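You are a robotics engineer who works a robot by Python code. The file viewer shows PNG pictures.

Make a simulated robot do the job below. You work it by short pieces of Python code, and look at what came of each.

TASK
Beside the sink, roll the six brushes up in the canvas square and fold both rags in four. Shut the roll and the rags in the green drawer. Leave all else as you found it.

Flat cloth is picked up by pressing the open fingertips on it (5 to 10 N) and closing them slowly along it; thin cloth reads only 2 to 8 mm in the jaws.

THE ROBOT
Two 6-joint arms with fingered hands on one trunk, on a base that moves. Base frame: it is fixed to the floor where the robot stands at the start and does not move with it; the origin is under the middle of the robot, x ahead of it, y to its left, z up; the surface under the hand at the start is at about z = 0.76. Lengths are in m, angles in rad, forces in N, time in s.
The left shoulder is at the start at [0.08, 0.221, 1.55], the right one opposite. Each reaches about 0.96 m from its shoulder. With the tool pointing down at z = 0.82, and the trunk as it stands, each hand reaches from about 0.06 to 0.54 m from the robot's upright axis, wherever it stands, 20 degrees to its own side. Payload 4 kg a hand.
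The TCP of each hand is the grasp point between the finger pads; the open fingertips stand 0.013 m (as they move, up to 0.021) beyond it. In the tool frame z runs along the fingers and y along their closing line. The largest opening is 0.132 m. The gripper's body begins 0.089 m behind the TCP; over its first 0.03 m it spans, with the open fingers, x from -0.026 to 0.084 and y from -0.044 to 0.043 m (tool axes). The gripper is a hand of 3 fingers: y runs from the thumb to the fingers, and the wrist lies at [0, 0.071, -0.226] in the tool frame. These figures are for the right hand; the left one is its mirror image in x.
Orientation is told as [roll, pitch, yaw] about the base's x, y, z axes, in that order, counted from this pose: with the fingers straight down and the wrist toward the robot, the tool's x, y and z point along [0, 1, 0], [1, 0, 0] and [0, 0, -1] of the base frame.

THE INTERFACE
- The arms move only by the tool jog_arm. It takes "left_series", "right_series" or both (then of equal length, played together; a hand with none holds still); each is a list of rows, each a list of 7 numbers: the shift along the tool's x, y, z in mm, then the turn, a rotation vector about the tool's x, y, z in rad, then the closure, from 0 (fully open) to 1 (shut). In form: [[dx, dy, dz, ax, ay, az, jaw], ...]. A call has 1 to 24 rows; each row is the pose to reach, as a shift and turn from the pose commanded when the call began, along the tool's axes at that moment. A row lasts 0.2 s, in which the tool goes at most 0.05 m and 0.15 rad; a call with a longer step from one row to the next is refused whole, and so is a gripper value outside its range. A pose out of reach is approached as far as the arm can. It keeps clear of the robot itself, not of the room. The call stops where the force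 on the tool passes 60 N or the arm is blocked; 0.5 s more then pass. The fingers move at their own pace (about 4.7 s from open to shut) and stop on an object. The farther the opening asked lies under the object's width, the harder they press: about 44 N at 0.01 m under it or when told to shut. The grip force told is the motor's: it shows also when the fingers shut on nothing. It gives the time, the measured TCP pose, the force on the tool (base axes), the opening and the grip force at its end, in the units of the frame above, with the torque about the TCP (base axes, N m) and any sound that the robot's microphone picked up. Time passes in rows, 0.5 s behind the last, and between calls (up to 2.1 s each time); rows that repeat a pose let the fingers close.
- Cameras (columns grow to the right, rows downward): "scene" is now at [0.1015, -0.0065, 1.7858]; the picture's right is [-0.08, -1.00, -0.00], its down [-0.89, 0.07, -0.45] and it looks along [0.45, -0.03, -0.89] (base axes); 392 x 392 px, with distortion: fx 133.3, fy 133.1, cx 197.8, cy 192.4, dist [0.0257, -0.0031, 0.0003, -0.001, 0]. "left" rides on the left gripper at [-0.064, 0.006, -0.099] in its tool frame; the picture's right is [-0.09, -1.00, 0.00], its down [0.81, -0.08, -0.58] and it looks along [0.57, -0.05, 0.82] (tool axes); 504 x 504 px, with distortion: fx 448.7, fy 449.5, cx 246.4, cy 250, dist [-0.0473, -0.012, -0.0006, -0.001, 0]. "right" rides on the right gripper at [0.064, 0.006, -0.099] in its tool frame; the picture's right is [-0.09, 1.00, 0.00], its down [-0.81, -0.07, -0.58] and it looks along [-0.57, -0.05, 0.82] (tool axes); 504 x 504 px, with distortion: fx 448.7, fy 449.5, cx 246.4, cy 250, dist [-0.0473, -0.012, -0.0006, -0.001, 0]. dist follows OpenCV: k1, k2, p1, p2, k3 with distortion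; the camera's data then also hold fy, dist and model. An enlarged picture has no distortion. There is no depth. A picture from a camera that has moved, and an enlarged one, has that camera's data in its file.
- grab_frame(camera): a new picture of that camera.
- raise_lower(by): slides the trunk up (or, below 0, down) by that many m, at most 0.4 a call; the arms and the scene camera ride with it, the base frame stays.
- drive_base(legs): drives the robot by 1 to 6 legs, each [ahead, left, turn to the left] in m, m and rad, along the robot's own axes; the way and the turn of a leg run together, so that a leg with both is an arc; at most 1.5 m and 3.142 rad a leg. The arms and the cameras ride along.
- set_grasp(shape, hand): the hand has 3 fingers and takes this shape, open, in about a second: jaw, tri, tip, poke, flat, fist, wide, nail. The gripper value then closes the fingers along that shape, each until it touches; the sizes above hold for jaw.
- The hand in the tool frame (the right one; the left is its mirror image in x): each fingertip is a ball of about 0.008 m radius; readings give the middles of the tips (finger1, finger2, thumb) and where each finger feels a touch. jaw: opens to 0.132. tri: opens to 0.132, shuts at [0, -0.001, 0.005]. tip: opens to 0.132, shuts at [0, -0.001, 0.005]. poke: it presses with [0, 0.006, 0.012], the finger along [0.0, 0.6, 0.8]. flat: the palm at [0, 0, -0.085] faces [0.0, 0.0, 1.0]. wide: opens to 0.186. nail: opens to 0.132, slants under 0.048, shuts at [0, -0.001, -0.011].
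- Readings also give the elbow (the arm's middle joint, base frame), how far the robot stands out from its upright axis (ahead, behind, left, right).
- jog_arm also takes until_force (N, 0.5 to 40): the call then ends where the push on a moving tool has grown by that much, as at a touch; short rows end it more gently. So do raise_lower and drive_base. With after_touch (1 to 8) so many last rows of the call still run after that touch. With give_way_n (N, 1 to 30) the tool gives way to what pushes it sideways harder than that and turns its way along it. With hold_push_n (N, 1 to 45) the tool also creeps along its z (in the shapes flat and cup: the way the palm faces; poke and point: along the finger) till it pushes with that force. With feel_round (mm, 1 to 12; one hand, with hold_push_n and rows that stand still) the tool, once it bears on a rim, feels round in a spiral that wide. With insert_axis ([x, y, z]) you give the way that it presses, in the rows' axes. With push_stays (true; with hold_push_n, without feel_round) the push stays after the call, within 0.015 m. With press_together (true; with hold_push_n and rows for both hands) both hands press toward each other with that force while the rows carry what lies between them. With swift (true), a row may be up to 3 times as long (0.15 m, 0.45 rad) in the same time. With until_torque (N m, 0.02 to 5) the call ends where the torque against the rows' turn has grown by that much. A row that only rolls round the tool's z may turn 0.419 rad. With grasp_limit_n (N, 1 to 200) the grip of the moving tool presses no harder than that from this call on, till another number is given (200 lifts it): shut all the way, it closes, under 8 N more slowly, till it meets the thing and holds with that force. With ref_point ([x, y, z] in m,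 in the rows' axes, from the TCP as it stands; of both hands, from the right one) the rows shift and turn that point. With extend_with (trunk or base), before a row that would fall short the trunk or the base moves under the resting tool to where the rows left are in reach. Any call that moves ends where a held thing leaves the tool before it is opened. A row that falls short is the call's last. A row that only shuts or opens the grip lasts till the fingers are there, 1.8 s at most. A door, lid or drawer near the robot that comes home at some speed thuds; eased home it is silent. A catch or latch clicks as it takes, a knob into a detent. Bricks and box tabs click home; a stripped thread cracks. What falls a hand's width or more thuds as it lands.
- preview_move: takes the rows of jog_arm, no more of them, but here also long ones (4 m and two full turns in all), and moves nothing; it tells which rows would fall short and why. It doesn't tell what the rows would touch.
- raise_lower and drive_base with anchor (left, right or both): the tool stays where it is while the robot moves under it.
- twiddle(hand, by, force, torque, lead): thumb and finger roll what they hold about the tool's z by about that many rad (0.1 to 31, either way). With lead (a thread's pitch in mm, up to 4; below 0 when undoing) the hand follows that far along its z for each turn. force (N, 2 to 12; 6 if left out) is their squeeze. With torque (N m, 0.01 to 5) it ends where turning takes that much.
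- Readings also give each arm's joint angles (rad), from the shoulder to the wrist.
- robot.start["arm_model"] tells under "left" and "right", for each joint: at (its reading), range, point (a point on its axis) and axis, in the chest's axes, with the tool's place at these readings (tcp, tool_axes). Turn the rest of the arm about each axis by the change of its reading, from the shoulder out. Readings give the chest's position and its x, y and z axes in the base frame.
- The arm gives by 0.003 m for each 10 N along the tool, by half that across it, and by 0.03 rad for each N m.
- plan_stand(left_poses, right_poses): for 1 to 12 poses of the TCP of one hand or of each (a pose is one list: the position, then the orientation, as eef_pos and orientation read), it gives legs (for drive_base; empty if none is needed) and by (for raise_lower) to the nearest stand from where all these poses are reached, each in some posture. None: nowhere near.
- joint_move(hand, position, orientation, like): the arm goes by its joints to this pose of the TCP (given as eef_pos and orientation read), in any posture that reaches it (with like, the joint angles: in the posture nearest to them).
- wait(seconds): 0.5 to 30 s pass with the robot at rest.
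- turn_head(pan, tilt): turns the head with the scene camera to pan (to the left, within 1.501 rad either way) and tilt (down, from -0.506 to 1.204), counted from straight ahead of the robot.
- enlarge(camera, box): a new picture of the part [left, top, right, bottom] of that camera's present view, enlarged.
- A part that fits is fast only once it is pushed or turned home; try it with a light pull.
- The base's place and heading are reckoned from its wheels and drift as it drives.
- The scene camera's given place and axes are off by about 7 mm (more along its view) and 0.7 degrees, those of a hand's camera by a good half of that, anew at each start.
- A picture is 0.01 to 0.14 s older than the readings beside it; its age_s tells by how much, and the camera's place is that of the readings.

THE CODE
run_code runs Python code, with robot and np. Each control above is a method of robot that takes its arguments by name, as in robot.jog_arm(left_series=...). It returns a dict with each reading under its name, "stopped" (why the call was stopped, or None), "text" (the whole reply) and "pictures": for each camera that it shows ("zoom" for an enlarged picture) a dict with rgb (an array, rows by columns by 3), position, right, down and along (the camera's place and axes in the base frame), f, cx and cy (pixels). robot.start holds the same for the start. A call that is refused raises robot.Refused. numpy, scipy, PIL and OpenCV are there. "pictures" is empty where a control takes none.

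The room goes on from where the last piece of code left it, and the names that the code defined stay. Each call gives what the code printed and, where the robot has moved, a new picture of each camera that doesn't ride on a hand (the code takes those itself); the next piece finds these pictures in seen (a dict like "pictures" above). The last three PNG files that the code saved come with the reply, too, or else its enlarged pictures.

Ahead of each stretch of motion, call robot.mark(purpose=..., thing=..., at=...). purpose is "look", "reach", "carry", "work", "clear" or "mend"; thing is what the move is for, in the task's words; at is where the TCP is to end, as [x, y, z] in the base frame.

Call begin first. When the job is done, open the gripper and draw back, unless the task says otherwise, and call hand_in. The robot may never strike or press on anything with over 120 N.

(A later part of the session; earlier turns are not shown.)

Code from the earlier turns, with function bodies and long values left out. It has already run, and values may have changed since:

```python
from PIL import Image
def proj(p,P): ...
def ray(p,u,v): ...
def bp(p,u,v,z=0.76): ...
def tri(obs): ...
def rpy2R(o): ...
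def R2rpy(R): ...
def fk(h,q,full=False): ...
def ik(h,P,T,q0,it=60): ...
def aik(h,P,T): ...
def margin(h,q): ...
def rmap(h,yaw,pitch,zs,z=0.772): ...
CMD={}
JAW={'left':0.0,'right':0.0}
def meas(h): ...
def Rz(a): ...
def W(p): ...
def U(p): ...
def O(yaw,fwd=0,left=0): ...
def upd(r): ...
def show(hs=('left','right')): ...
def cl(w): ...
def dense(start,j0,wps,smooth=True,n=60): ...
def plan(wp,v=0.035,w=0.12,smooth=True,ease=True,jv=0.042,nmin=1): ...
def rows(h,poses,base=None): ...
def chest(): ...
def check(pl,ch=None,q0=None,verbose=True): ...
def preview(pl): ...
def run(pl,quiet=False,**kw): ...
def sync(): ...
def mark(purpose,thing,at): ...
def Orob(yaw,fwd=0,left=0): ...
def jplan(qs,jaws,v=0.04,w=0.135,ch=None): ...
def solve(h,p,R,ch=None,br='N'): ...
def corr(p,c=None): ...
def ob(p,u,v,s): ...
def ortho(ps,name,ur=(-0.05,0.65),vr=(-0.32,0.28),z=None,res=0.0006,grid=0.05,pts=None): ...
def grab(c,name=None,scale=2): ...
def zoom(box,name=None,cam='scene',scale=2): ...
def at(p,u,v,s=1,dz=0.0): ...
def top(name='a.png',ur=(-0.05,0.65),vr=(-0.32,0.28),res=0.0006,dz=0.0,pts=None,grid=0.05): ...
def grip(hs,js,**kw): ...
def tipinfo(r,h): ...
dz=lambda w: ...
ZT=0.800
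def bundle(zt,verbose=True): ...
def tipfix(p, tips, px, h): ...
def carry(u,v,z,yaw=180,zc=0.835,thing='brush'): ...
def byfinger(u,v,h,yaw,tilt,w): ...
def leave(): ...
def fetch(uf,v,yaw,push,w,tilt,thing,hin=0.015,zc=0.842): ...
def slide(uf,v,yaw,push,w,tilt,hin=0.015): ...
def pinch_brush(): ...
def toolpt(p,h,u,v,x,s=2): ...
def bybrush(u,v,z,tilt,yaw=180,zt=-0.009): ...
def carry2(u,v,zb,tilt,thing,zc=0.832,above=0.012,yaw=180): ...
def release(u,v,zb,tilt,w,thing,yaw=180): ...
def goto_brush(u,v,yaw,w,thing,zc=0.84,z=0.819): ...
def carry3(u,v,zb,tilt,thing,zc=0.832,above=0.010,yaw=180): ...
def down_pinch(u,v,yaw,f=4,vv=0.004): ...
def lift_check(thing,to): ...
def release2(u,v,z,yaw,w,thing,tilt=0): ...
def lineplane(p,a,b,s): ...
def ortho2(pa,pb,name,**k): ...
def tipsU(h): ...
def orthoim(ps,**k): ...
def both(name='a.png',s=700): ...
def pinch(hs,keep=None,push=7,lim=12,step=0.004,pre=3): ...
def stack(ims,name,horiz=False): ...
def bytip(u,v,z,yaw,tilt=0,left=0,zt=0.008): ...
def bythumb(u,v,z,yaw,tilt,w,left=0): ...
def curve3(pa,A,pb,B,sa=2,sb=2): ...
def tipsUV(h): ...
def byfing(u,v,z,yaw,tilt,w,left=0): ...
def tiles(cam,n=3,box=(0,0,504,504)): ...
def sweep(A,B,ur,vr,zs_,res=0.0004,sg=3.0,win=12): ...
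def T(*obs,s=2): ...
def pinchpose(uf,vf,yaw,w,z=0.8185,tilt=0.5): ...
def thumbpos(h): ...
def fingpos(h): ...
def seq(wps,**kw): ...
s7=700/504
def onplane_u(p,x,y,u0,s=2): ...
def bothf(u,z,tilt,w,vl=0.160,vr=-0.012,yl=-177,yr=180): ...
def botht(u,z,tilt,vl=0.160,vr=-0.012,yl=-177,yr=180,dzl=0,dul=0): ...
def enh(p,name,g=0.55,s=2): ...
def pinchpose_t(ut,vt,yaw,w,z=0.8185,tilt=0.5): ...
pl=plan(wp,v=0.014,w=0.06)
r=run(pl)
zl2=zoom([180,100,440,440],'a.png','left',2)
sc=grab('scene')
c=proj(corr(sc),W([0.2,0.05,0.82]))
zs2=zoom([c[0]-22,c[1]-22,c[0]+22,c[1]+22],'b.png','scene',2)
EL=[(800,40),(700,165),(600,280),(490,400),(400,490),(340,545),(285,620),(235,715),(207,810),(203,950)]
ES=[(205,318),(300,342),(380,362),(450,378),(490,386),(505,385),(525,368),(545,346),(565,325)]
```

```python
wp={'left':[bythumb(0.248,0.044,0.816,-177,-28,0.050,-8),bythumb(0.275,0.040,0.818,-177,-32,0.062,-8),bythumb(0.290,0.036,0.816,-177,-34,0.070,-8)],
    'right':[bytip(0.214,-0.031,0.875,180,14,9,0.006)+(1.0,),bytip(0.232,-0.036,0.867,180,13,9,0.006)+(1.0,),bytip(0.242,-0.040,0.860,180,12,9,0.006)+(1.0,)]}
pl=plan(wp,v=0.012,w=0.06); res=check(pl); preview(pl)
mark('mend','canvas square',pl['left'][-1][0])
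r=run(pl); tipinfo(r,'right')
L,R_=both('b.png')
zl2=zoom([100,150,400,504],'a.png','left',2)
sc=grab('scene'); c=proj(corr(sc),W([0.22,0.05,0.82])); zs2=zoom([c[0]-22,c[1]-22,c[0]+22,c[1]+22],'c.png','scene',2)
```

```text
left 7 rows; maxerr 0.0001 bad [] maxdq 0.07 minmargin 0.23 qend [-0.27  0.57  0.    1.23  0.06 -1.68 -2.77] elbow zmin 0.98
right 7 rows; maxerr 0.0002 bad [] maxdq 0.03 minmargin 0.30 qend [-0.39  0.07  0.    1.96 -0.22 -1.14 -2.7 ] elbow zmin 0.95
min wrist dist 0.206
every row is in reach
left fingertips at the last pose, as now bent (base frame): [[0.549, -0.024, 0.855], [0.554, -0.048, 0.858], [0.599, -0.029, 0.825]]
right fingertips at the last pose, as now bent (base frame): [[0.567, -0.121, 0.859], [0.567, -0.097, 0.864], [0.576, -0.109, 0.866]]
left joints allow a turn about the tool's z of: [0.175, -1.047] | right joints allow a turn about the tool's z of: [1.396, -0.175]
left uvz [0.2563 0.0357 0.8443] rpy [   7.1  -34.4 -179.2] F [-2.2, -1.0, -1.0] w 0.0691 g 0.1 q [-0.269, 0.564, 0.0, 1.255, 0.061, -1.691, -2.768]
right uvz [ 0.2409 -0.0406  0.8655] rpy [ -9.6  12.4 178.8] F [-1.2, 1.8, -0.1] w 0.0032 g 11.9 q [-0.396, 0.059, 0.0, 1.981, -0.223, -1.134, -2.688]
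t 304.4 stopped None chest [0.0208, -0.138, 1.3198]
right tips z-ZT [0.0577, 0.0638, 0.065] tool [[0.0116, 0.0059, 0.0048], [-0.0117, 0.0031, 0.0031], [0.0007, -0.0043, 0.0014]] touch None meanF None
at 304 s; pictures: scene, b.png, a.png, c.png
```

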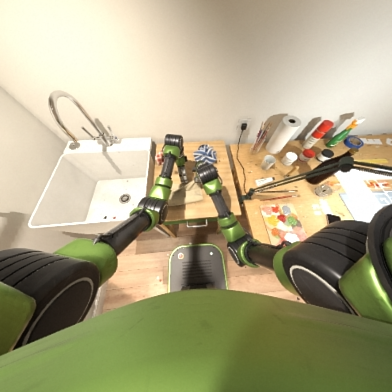

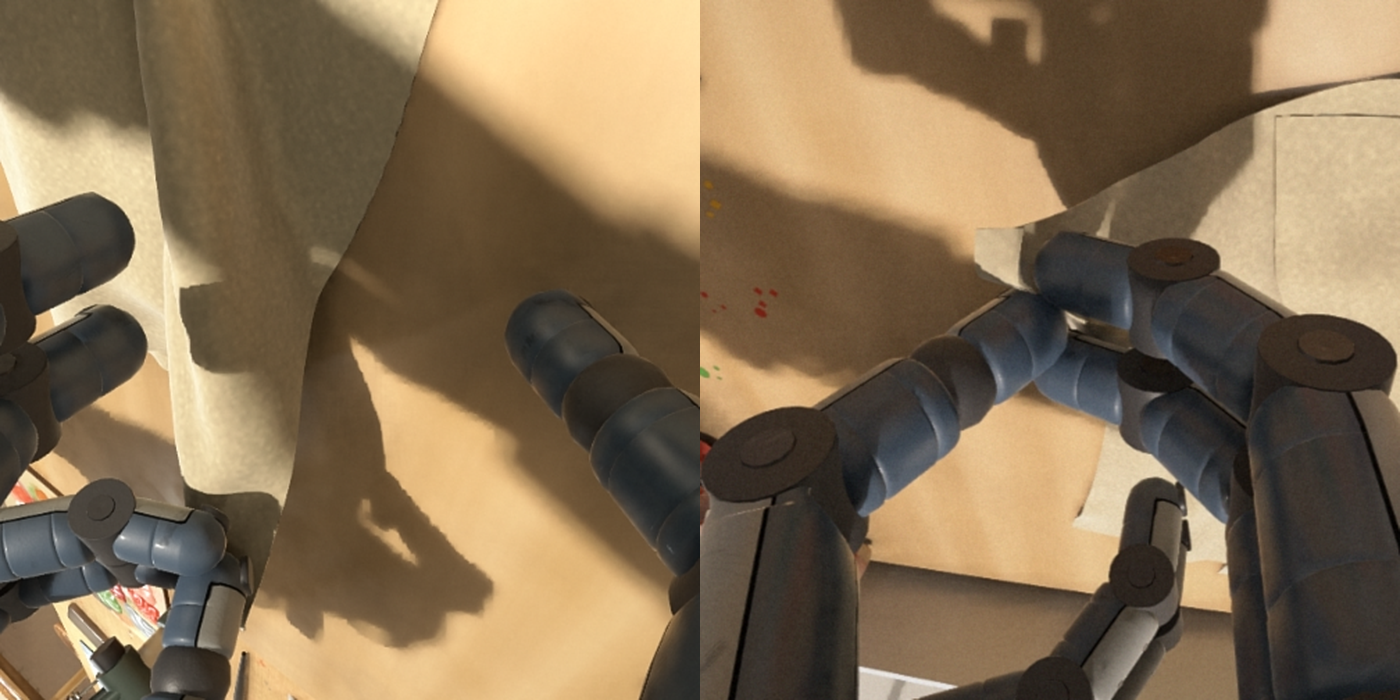

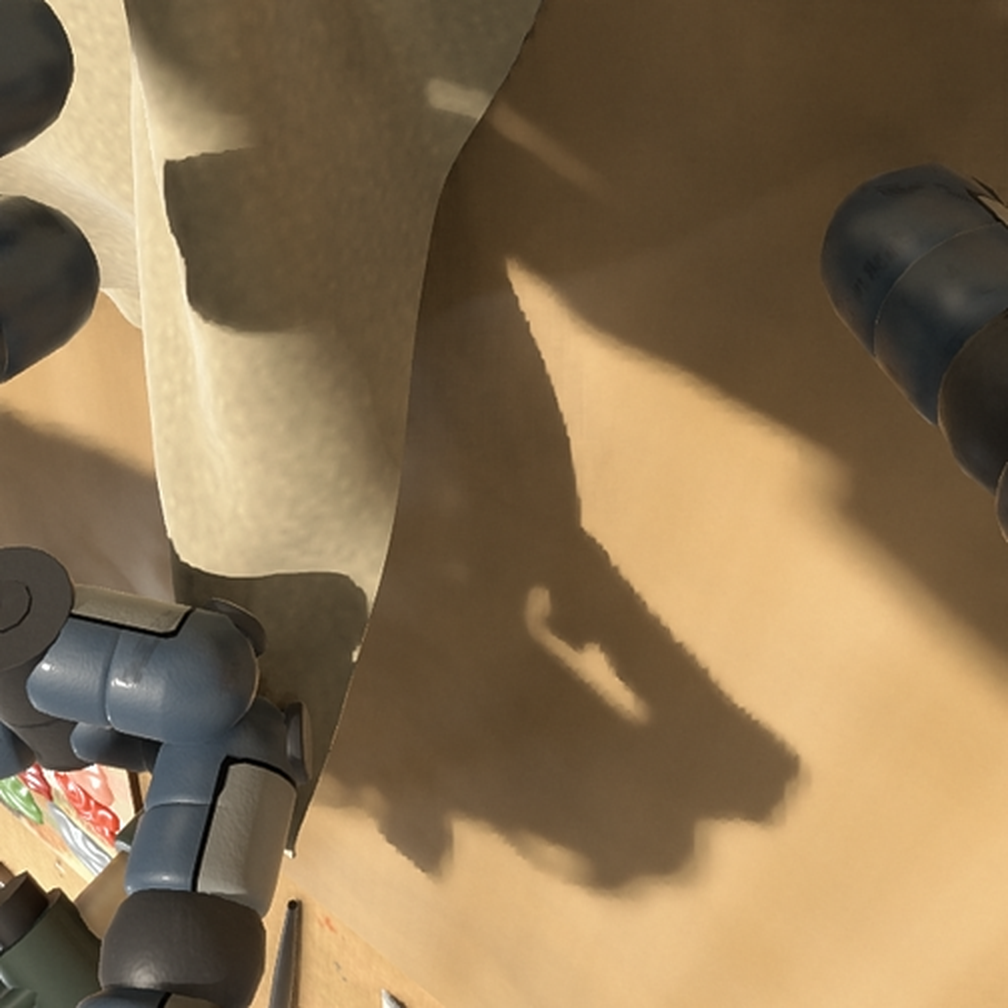

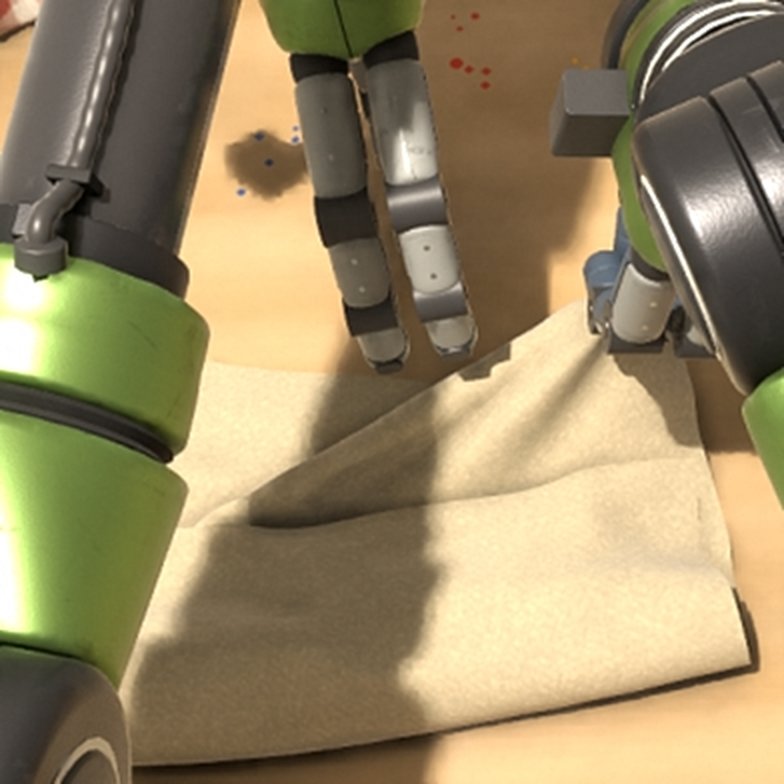

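```python
pts=[(540,10),(490,105),(455,160),(440,200),(425,270),(412,360),(402,460),(388,560),(365,640),(335,740),(295,850)]
print('on bench',[np.round(at(zl2,x,y,2,0.0)[:2],3).tolist() for x,y in pts[:4]])
# light direction from the shadow of a known fingertip: use edge + its shadow
for u0 in (0.235,0.243,0.25): print(u0,[onplane_u(zl2,x,y,u0)[1:].round(3).tolist() for x,y in pts[2:]])
print('shadow',[np.round(at(zl2,x,y,2,-0.001)[:2],3).tolist() for x,y in [(510,262),(545,370),(570,440),(582,528),(690,650),(800,765),(620,890),(435,875)]])
print(np.round(U(corr(zl2)['position']),3),[np.round(t,3) for t in tipsU('right')],[np.round(t,3) for t in tipsU('left')])
print([np.round(at(zs2,x,y,2,0.001)[:2],3).tolist() for x,y in [(210,363),(320,374),(430,382)]])
```

```text
on bench [[0.236, 0.032], [0.231, 0.016], [0.227, 0.004], [0.225, -0.004]]
0.235 [[0.016, 0.814], [0.011, 0.816], [0.0, 0.818], [-0.016, 0.819], [-0.038, 0.819], [-0.062, 0.82], [-0.08, 0.824], [-0.104, 0.831], [-0.131, 0.842]]
0.243 [[0.027, 0.826], [0.023, 0.828], [0.014, 0.83], [-0.001, 0.831], [-0.02, 0.831], [-0.042, 0.832], [-0.057, 0.836], [-0.079, 0.842], [-0.102, 0.851]]
0.25 [[0.037, 0.838], [0.033, 0.839], [0.025, 0.841], [0.012, 0.842], [-0.005, 0.842], [-0.024, 0.842], [-0.038, 0.846], [-0.056, 0.851], [-0.077, 0.86]]
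shadow [[0.237, -0.009], [0.246, -0.026], [0.253, -0.037], [0.258, -0.055], [0.282, -0.068], [0.305, -0.079], [0.287, -0.155], [0.244, -0.211]]
[0.302 0.11  0.921] [array([ 0.236, -0.051,  0.858]), array([ 0.238, -0.028,  0.864]), array([ 0.245, -0.041,  0.865])] [array([0.217, 0.046, 0.864]), array([0.219, 0.023, 0.865]), array([0.291, 0.036, 0.816])]
[[0.251, 0.118], [0.243, 0.078], [0.237, 0.039]]
at 304 s; pictures: none, as the robot has not moved
```

```python
print('far-left corner',np.round(at(R_,375,522,s7,0.001),3))
wp={'left':[bythumb(0.28,0.09,0.842,-176,-18,0.048,-4),bythumb(0.255,0.148,0.838,-176,0.5,0.024,0)],
    'right':[bytip(0.238,-0.037,0.859,180,9,5,0.006)+(1.0,),bytip(0.236,-0.033,0.856,180,6,0,0.006)+(1.0,)]}
pl=plan(wp,v=0.03,w=0.1); res=check(pl)
mark('reach','canvas square',pl['left'][-1][0])
r=run(pl)
L,R_=both('b.png')
zs=top('a.png',ur=(-0.03,0.33),vr=(-0.10,0.24),res=0.0004)
```

```text
far-left corner [0.262 0.157 0.801]
left 10 rows; maxerr 0.0002 bad [] maxdq 0.10 minmargin 0.11 qend [-0.19  0.11  0.    1.92 -0.18 -1.34 -2.89] elbow zmin 0.95
right 10 rows; maxerr 0.0001 bad [] maxdq 0.02 minmargin 0.29 qend [-0.47  0.16  0.    1.88 -0.34 -1.31 -2.72] elbow zmin 0.95
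min wrist dist 0.176
left joints allow a turn about the tool's z of: [0.0, -1.396] | right joints allow a turn about the tool's z of: [1.222, -0.175]
left uvz [0.2346 0.1466 0.8426] rpy [-1.000e-01  5.000e-01 -1.762e+02] F [-0.7, 0.0, -0.1] w 0.0234 g 0.1 q [-0.194, 0.101, 0.0, 1.93, -0.178, -1.344, -2.899]
right uvz [ 0.2356 -0.0326  0.8617] rpy [  -0.4    6.2 -179.7] F [-0.1, 0.3, 0.4] w 0.0032 g 12.2 q [-0.471, 0.155, 0.0, 1.895, -0.335, -1.311, -2.717]
t 307.0 stopped None chest [0.0202, -0.1377, 1.3198]
at 307 s; pictures: scene, b.png, a.png
```

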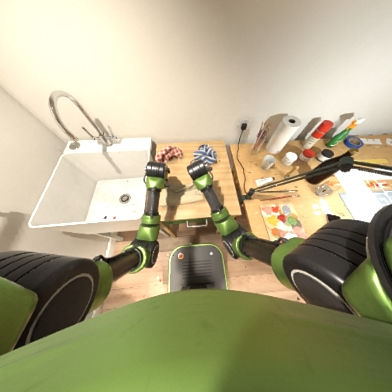

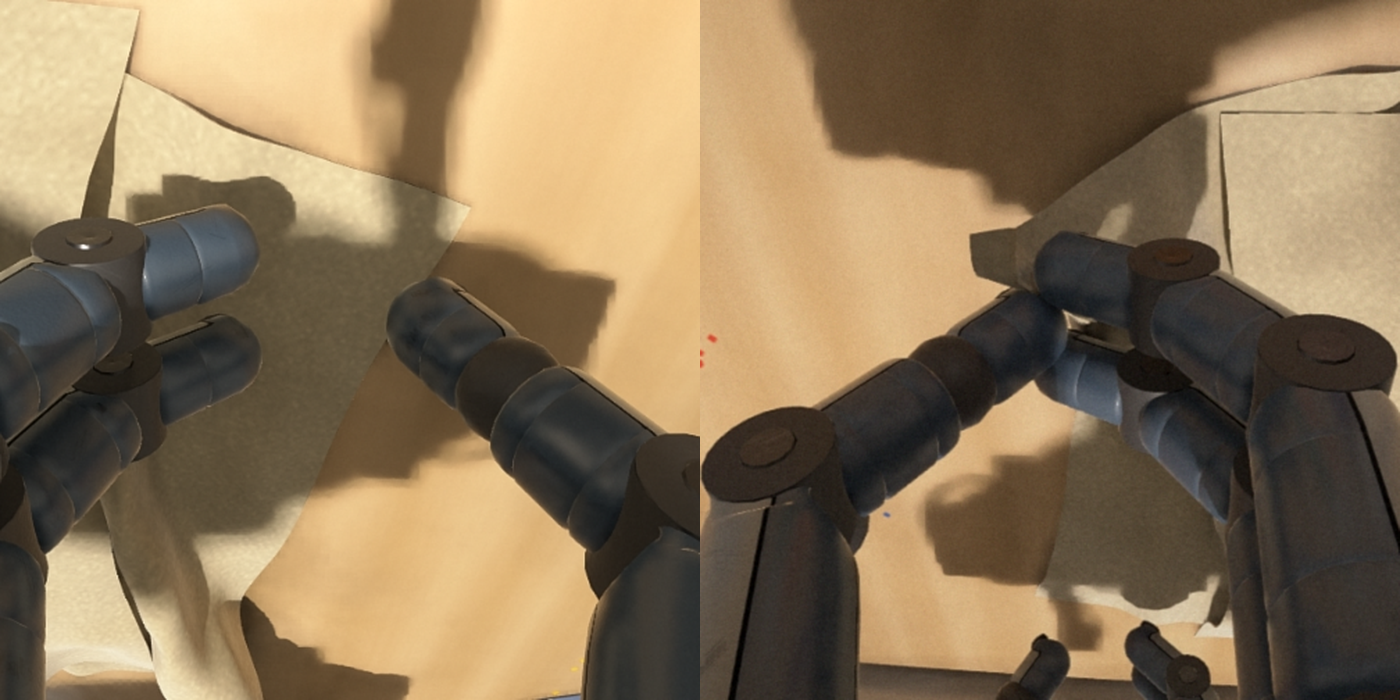

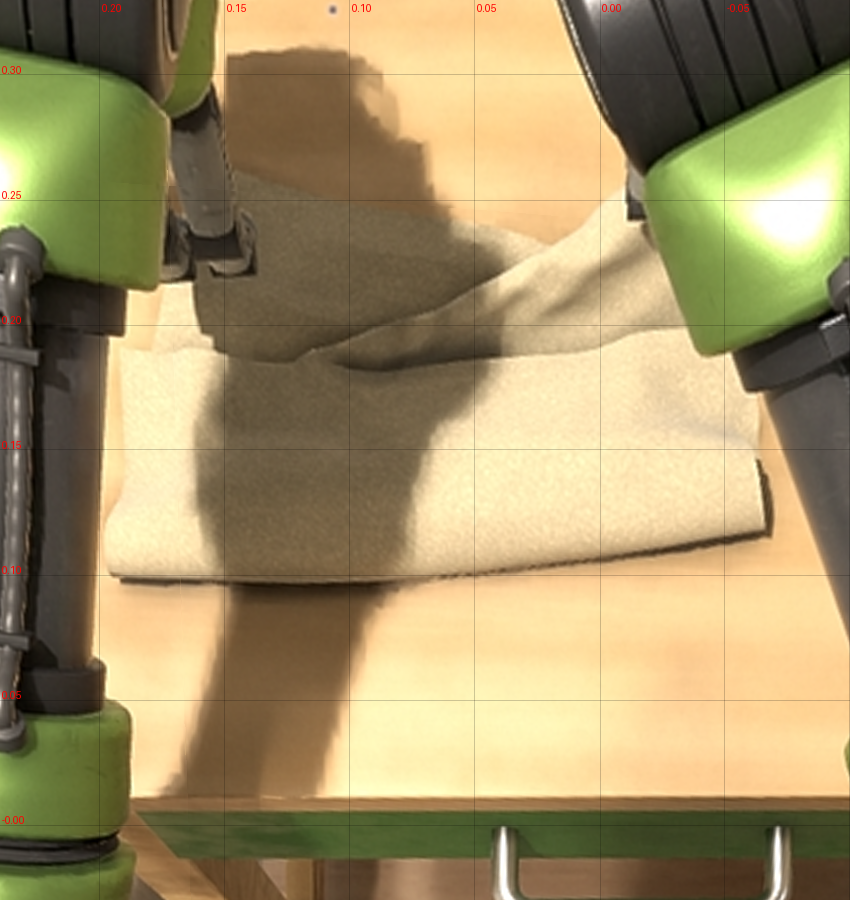

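```python
show()
```

```text
left uvz [0.2346 0.1466 0.8426] rpy [-1.000e-01  5.000e-01 -1.762e+02] F [-0.7, 0.0, -0.1] w 0.0234 g 0.1 q [-0.194, 0.101, 0.0, 1.93, -0.178, -1.344, -2.899]
right uvz [ 0.2356 -0.0326  0.8617] rpy [  -0.4    6.2 -179.7] F [-0.1, 0.3, 0.4] w 0.0032 g 12.2 q [-0.471, 0.155, 0.0, 1.895, -0.335, -1.311, -2.717]
t 307.0 stopped None chest [0.0202, -0.1377, 1.3198]
at 307 s; pictures: none, as the robot has not moved
```

```python
L,R_=both('a.png'); zs=top('b.png',ur=(0.0,0.35),vr=(-0.15,0.26),res=0.0004)
sc=grab('scene'); Image.fromarray(sc['rgb']).resize((1000,1000),Image.LANCZOS).save('c.png')
```

```text
at 307 s; pictures: a.png, b.png, c.png
```

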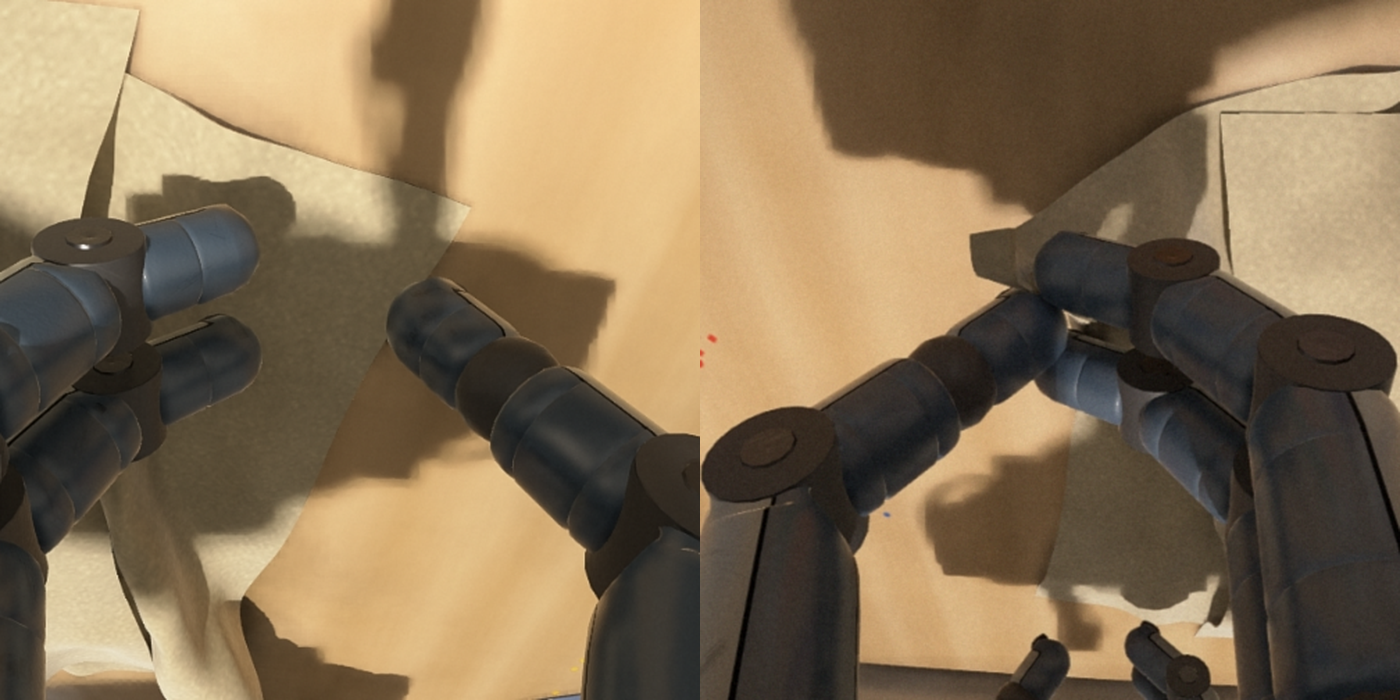

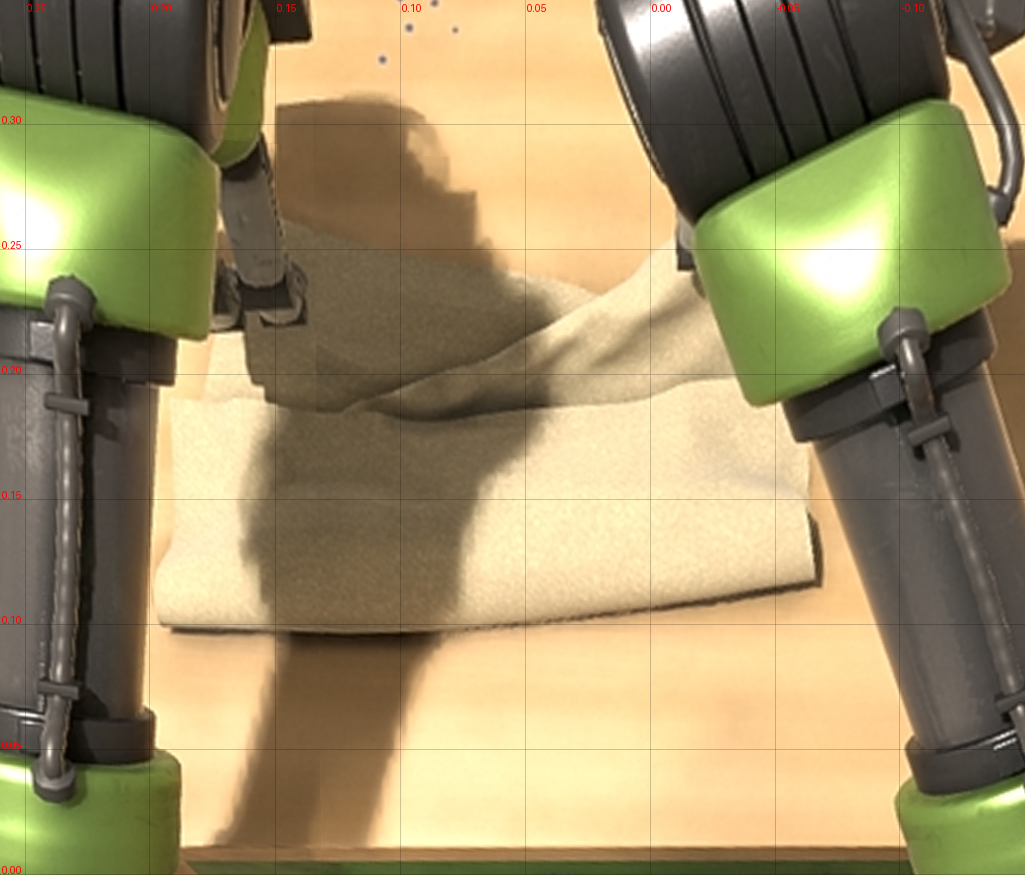

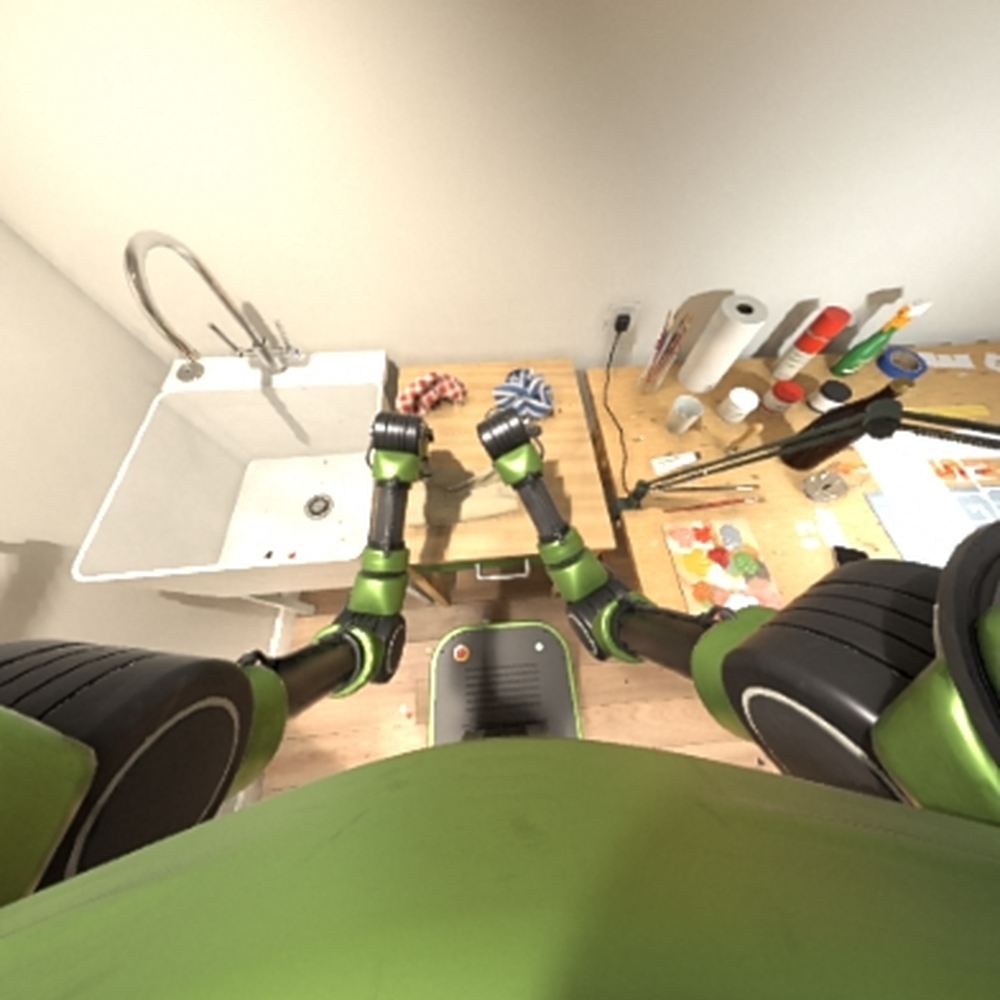

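```python
for p in [(469,207),(430,278),(385,345),(330,460),(300,520),(247,595),(128,73),(230,125),(350,170)]:
    print(p,np.round(at(L,*p,s7,0.001),4))
print(thumbpos('left'),fingpos('left'))
print(CMD['left'][0]-meas('left')[0], CMD['right'][0]-meas('right')[0], JAW)
```

```text
(469, 207) [0.2665 0.1582 0.801 ]
(430, 278) [0.2619 0.1382 0.801 ]
(385, 345) [0.2549 0.1163 0.801 ]
(330, 460) [0.2469 0.0713 0.801 ]
(300, 520) [0.2413 0.0419 0.801 ]
(247, 595) [ 0.2271 -0.0036  0.801 ]
(128, 73) [0.1874 0.1755 0.801 ]
(230, 125) [0.2093 0.168  0.801 ]
(350, 170) [0.237  0.1623 0.801 ]
[0.255 0.148 0.838] [0.21430966 0.14515394 0.83664486]
[-0.00039312 -0.00012517 -0.00078122] [-0.00015318 -0.00045452  0.00026713] {'left': 0.8181818181818181, 'right': 1.0}
at 307 s; pictures: none, as the robot has not moved
```

```python
P=pinchpose_t(0.2565,0.141,-176,0.021)
mark('reach','canvas square',P[0])
CMD['left']=meas('left')
pl=plan({'left':[P]},v=0.02); check(pl); r=run(pl)
r=pinch(['left'],keep={'left':-1},push=9,lim=12,step=0.0035)
L,R_=both('a.png')
```

```text
left 2 rows; maxerr 0.0000 bad [] maxdq 0.04 minmargin 0.12 qend [-0.21  0.1   0.    1.86 -0.19 -1.27 -2.87] elbow zmin 0.95
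left joints allow a turn about the tool's z of: [0.0, -1.396]
left uvz [0.238  0.1397 0.8183] rpy [-1.000e-01  4.000e-01 -1.762e+02] F [-0.2, 0.1, -0.1] w 0.0205 g 0.1 q [-0.209, 0.094, 0.0, 1.866, -0.192, -1.278, -2.871]
t 308.4 stopped None chest [0.0201, -0.1376, 1.3198]
left joints allow a turn about the tool's z of: [0.0, -1.571]
left uvz [0.2498 0.1396 0.8121] rpy [-1.000e-01  5.000e-01 -1.762e+02] F [-3.5, -0.7, 9.3] w 0.0054 g 11.9 q [-0.202, 0.12, 0.0, 1.813, -0.188, -1.248, -2.873]
t 311.3 stopped None chest [0.019, -0.1381, 1.3198]
left tips z-ZT [0.0105, 0.0094, 0.0123] tool [[-0.0125, 0.0061, 0.0016], [0.0122, 0.0045, 0.0026], [-0.0001, -0.004, -0.0002]] touch None meanF [-3.41, -0.81, 8.72]
at 311 s; pictures: scene, a.png
```

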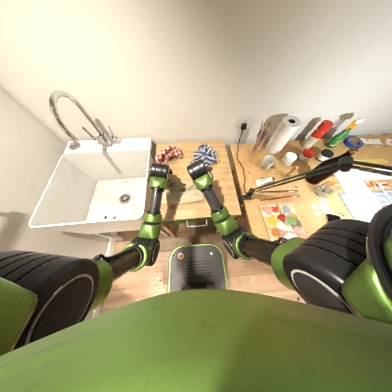

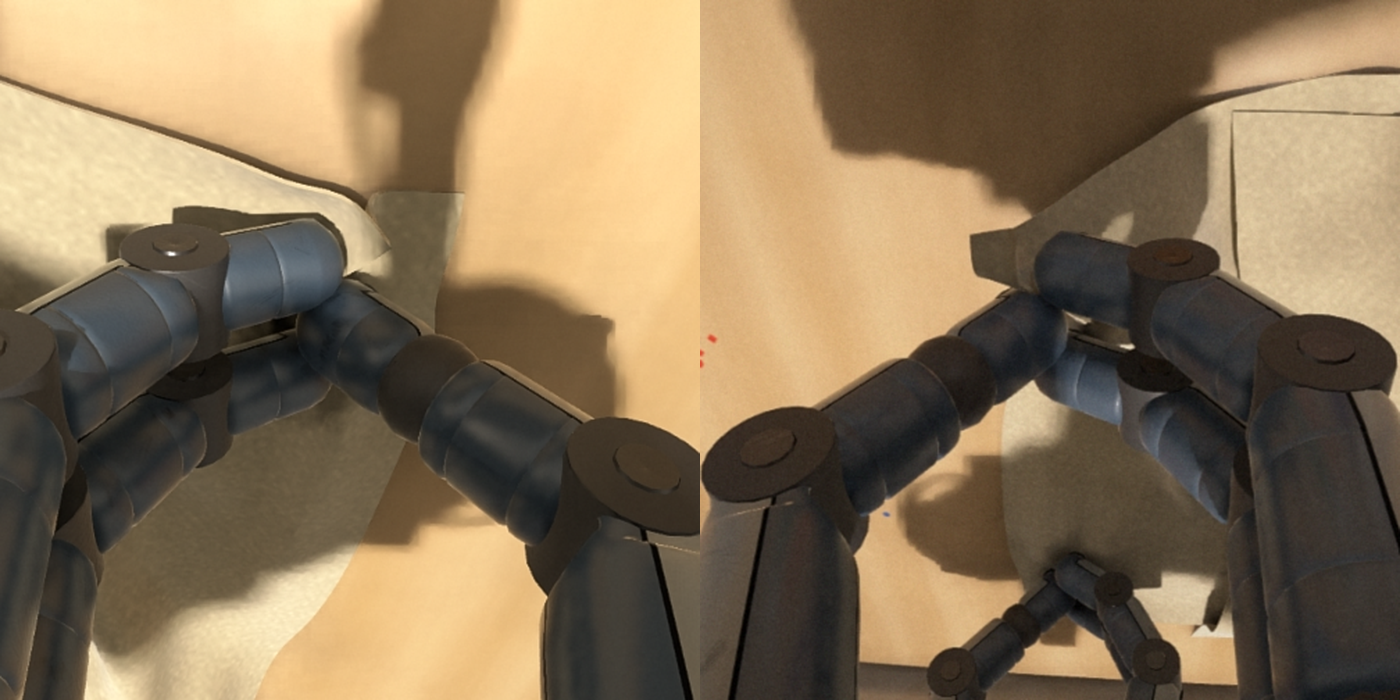

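```python
pL=W([0.236,0.170,0.858]); pR=W([0.232,-0.036,0.861])
mark('work','canvas square',pL)
pl=plan({'left':[(W([0.249,0.142,0.826]),O(-176,1),1.0),(pL,O(-176,6),1.0)],'right':[(CMD['right'][0],CMD['right'][1],1.0),(pR,O(180,6),1.0)]},v=0.012); check(pl); r=run(pl)
L,R_=both('a.png'); zs=top('b.png',ur=(0.0,0.35),vr=(-0.15,0.26),res=0.0004)
```

```text
left 7 rows; maxerr 0.0002 bad [] maxdq 0.04 minmargin 0.06 qend [-0.14  0.06  0.    2.   -0.16 -1.27 -2.94] elbow zmin 0.95
right 7 rows; maxerr 0.0000 bad [] maxdq 0.02 minmargin 0.28 qend [-0.46  0.15  0.    1.89 -0.34 -1.31 -2.72] elbow zmin 0.96
min wrist dist 0.176
!! off left 0.026 0.046
!! off right 0.0036 0.01
left joints allow a turn about the tool's z of: [0.0, -1.396] | right joints allow a turn about the tool's z of: [1.222, -0.175] | stopped in row 5 (left hand): the held thing left the tool; the commanded pose is now the measured one
left uvz [0.2445 0.1518 0.8415] rpy [   0.2    3.4 -175.8] F [-0.2, 0.4, -0.9] w 0.0 g 9.9 q [-0.182, 0.091, 0.0, 1.929, -0.183, -1.279, -2.896]
right uvz [ 0.2341 -0.0331  0.8615] rpy [  -0.4    6.2 -179.7] F [-0.3, 0.8, -0.3] w 0.0032 g 12.0 q [-0.471, 0.15, 0.0, 1.901, -0.333, -1.311, -2.717]
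t 312.5 stopped stopped in row 5 (left hand): the held thing left the tool; the commanded pose is now the measured one chest [0.0199, -0.1375, 1.3198]
at 313 s; pictures: scene, a.png, b.png
```

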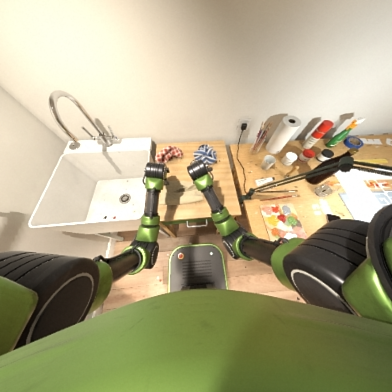

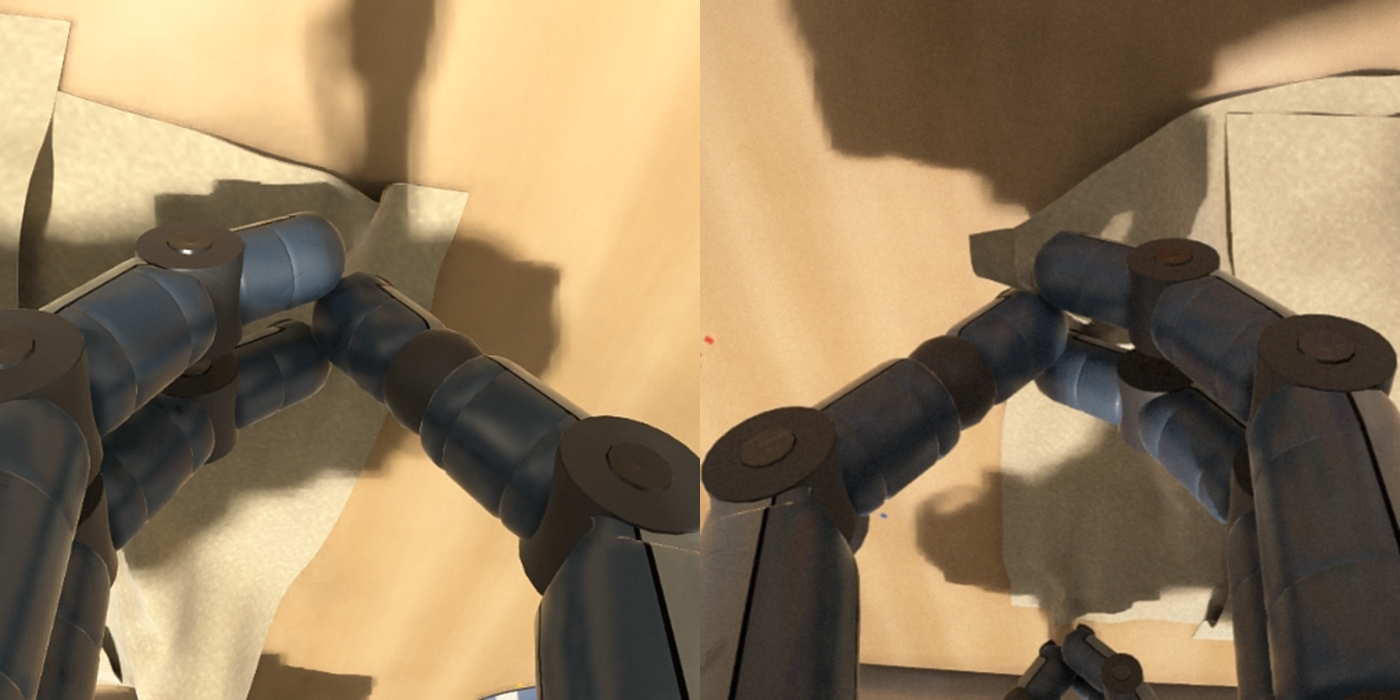

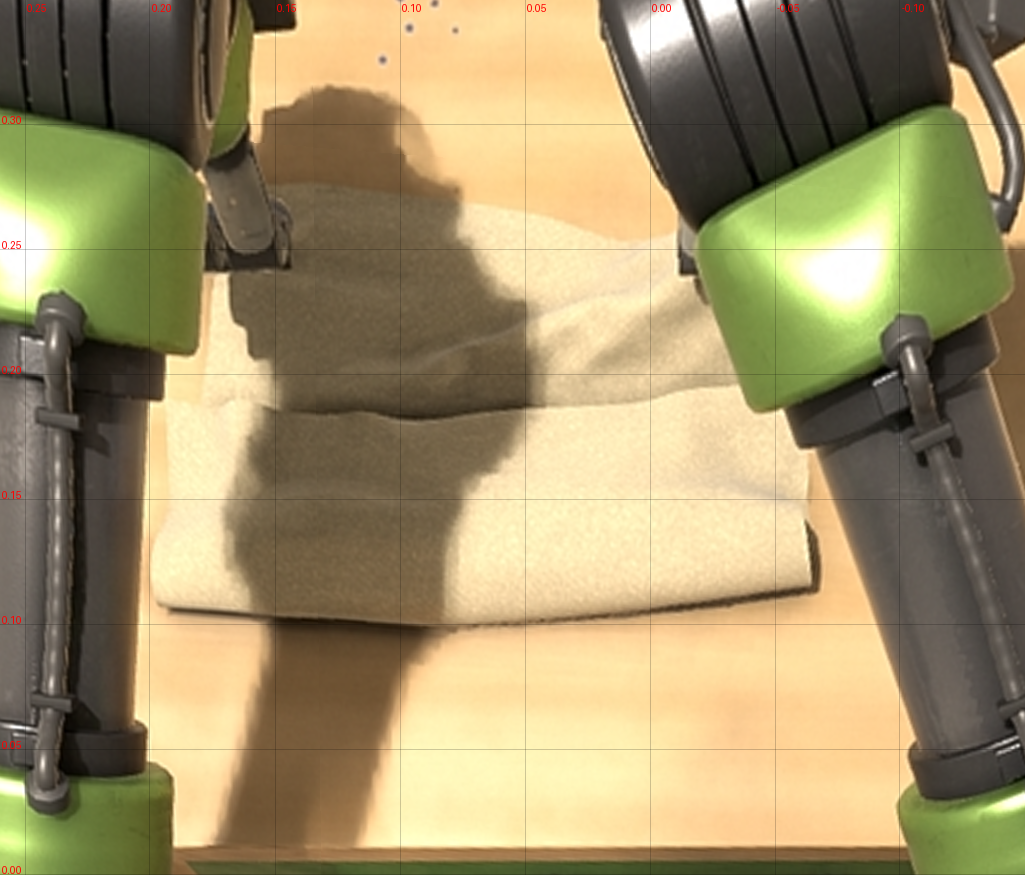

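```python
for p in [(468,193),(450,250),(436,300),(385,420),(340,510),(300,575),(270,640),(398,184),(380,201),(330,173),(220,137),(58,91)]:
    print(p,np.round(at(L,*p,s7,0.001),4))
print(thumbpos('left'),fingpos('left'))
z=zoom([200,80,400,280],'a.png',cam='left')
```

```text
(468, 193) [0.2775 0.1666 0.801 ]
(450, 250) [0.2773 0.1516 0.801 ]
(436, 300) [0.2775 0.1371 0.801 ]
(385, 420) [0.2731 0.0947 0.801 ]
(340, 510) [0.2667 0.0537 0.801 ]
(300, 575) [0.2583 0.0168 0.801 ]
(270, 640) [ 0.2521 -0.0281  0.801 ]
(398, 184) [0.2606 0.1661 0.801 ]
(380, 201) [0.2573 0.1615 0.801 ]
(330, 173) [0.2446 0.1663 0.801 ]
(220, 137) [0.2196 0.1707 0.801 ]
(58, 91) [0.1859 0.1754 0.801 ]
[0.25353959 0.15249049 0.83802588] [0.23687334 0.15125738 0.836037  ]
at 313 s; pictures: a.png
```

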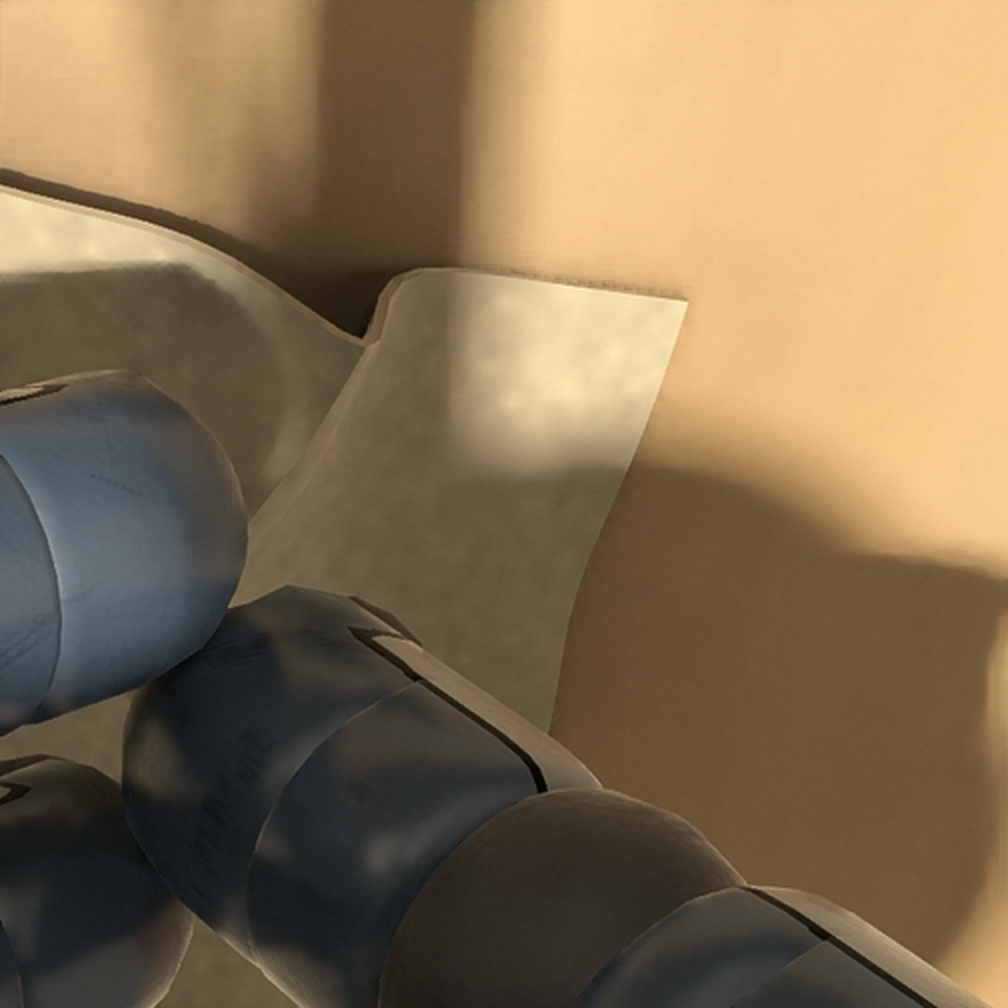

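```python
P=pinchpose_t(0.2735,0.144,-176,0.031)
mark('mend','canvas square',P[0])
CMD['left']=meas('left')
pl=plan({'left':[(P[0]+np.array([0,0,0.012]),P[1],P[2]),P]},v=0.02); check(pl); r=run(pl)
r=pinch(['left'],keep={'left':-1},push=9,lim=12,step=0.0035)
L,R_=both('a.png')
```

```text
left 8 rows; maxerr 0.0001 bad [] maxdq 0.02 minmargin 0.11 qend [-0.2   0.13  0.    1.82 -0.18 -1.26 -2.88] elbow zmin 0.95
left joints allow a turn about the tool's z of: [0.0, -1.396]
left uvz [0.2489 0.1422 0.8183] rpy [  -0.2    0.5 -175.8] F [-0.5, 0.2, -0.3] w 0.0294 g 0.0 q [-0.199, 0.119, 0.0, 1.834, -0.19, -1.269, -2.873]
t 314.7 stopped None chest [0.0201, -0.1376, 1.3198]
left joints allow a turn about the tool's z of: [0.0, -1.571]
left uvz [0.2671 0.1431 0.8125] rpy [-1.000e-01  7.000e-01 -1.758e+02] F [-3.0, -0.6, 9.3] w 0.0083 g 12.2 q [-0.187, 0.161, 0.0, 1.761, -0.185, -1.234, -2.878]
t 318.1 stopped None chest [0.0187, -0.1383, 1.3198]
left tips z-ZT [0.0089, 0.01, 0.0117] tool [[-0.0118, 0.0065, 0.0035], [0.012, 0.0073, 0.0024], [-0.0008, -0.0063, 0.0009]] touch None meanF [-2.78, -0.84, 8.77]
at 318 s; pictures: scene, a.png
```

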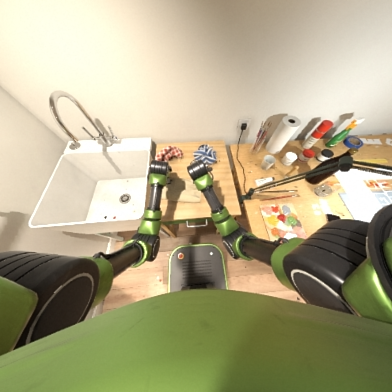

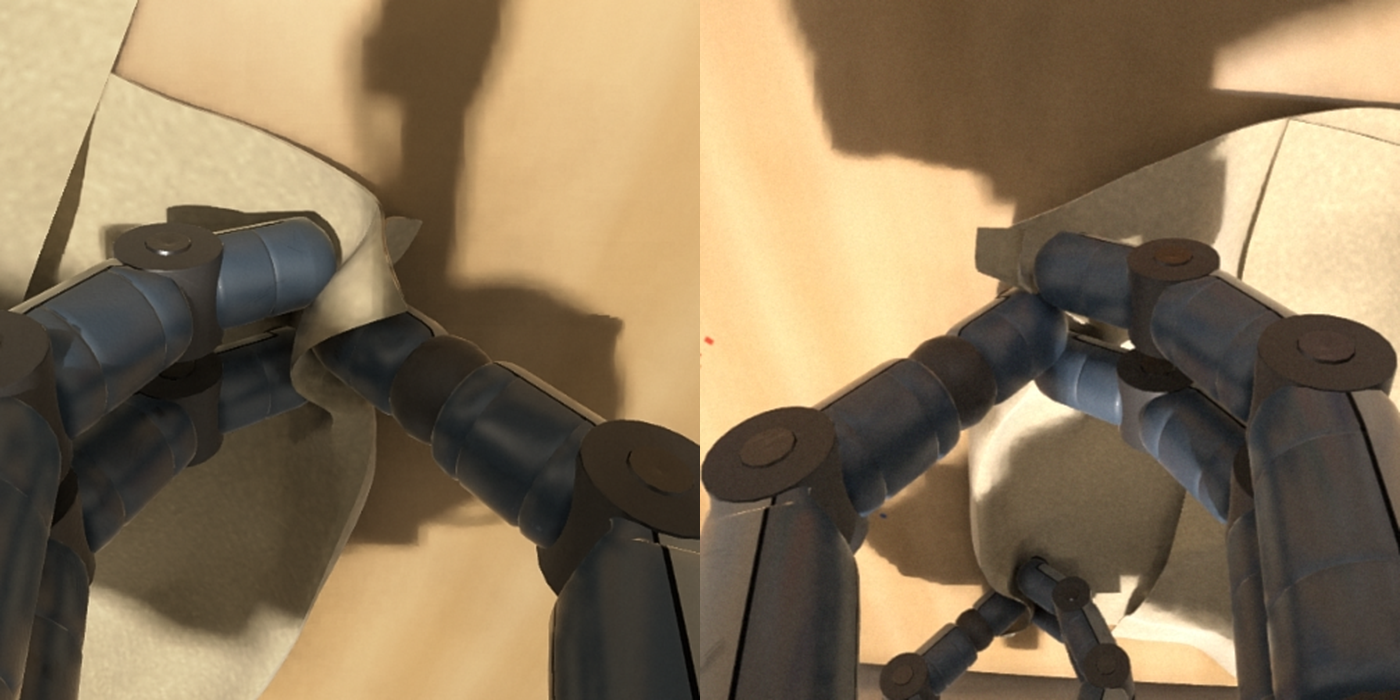

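```python
pL=W([0.250,0.163,0.858]); pR=W([0.232,-0.034,0.861])
mark('work','canvas square',pL)
pl=plan({'left':[(W([0.266,0.144,0.826]),O(-176,1),1.0),(pL,O(-176,6),1.0)],'right':[(CMD['right'][0],CMD['right'][1],1.0),(pR,O(180,6),1.0)]},v=0.012); check(pl); r=run(pl)
L,R_=both('a.png'); zs=top('b.png',ur=(0.0,0.35),vr=(-0.15,0.26),res=0.0004)
```

```text
left 6 rows; maxerr 0.0002 bad [] maxdq 0.05 minmargin 0.08 qend [-0.15  0.1   0.    1.95 -0.17 -1.27 -2.93] elbow zmin 0.95
right 6 rows; maxerr 0.0000 bad [] maxdq 0.02 minmargin 0.29 qend [-0.47  0.16  0.    1.89 -0.34 -1.31 -2.72] elbow zmin 0.96
min wrist dist 0.181
left joints allow a turn about the tool's z of: [0.0, -1.396] | right joints allow a turn about the tool's z of: [1.222, -0.175]
left uvz [0.2498 0.1633 0.8561] rpy [   0.3    5.9 -176.1] F [-0.1, -1.3, -0.4] w 0.0048 g 12.3 q [-0.155, 0.086, 0.0, 1.969, -0.166, -1.267, -2.929]
right uvz [ 0.2326 -0.0338  0.8609] rpy [  -0.4    6.2 -179.7] F [-0.1, 1.6, -0.1] w 0.0032 g 12.2 q [-0.471, 0.147, 0.0, 1.904, -0.333, -1.309, -2.717]
t 319.8 stopped None chest [0.0201, -0.1376, 1.3198]
at 320 s; pictures: scene, a.png, b.png
```

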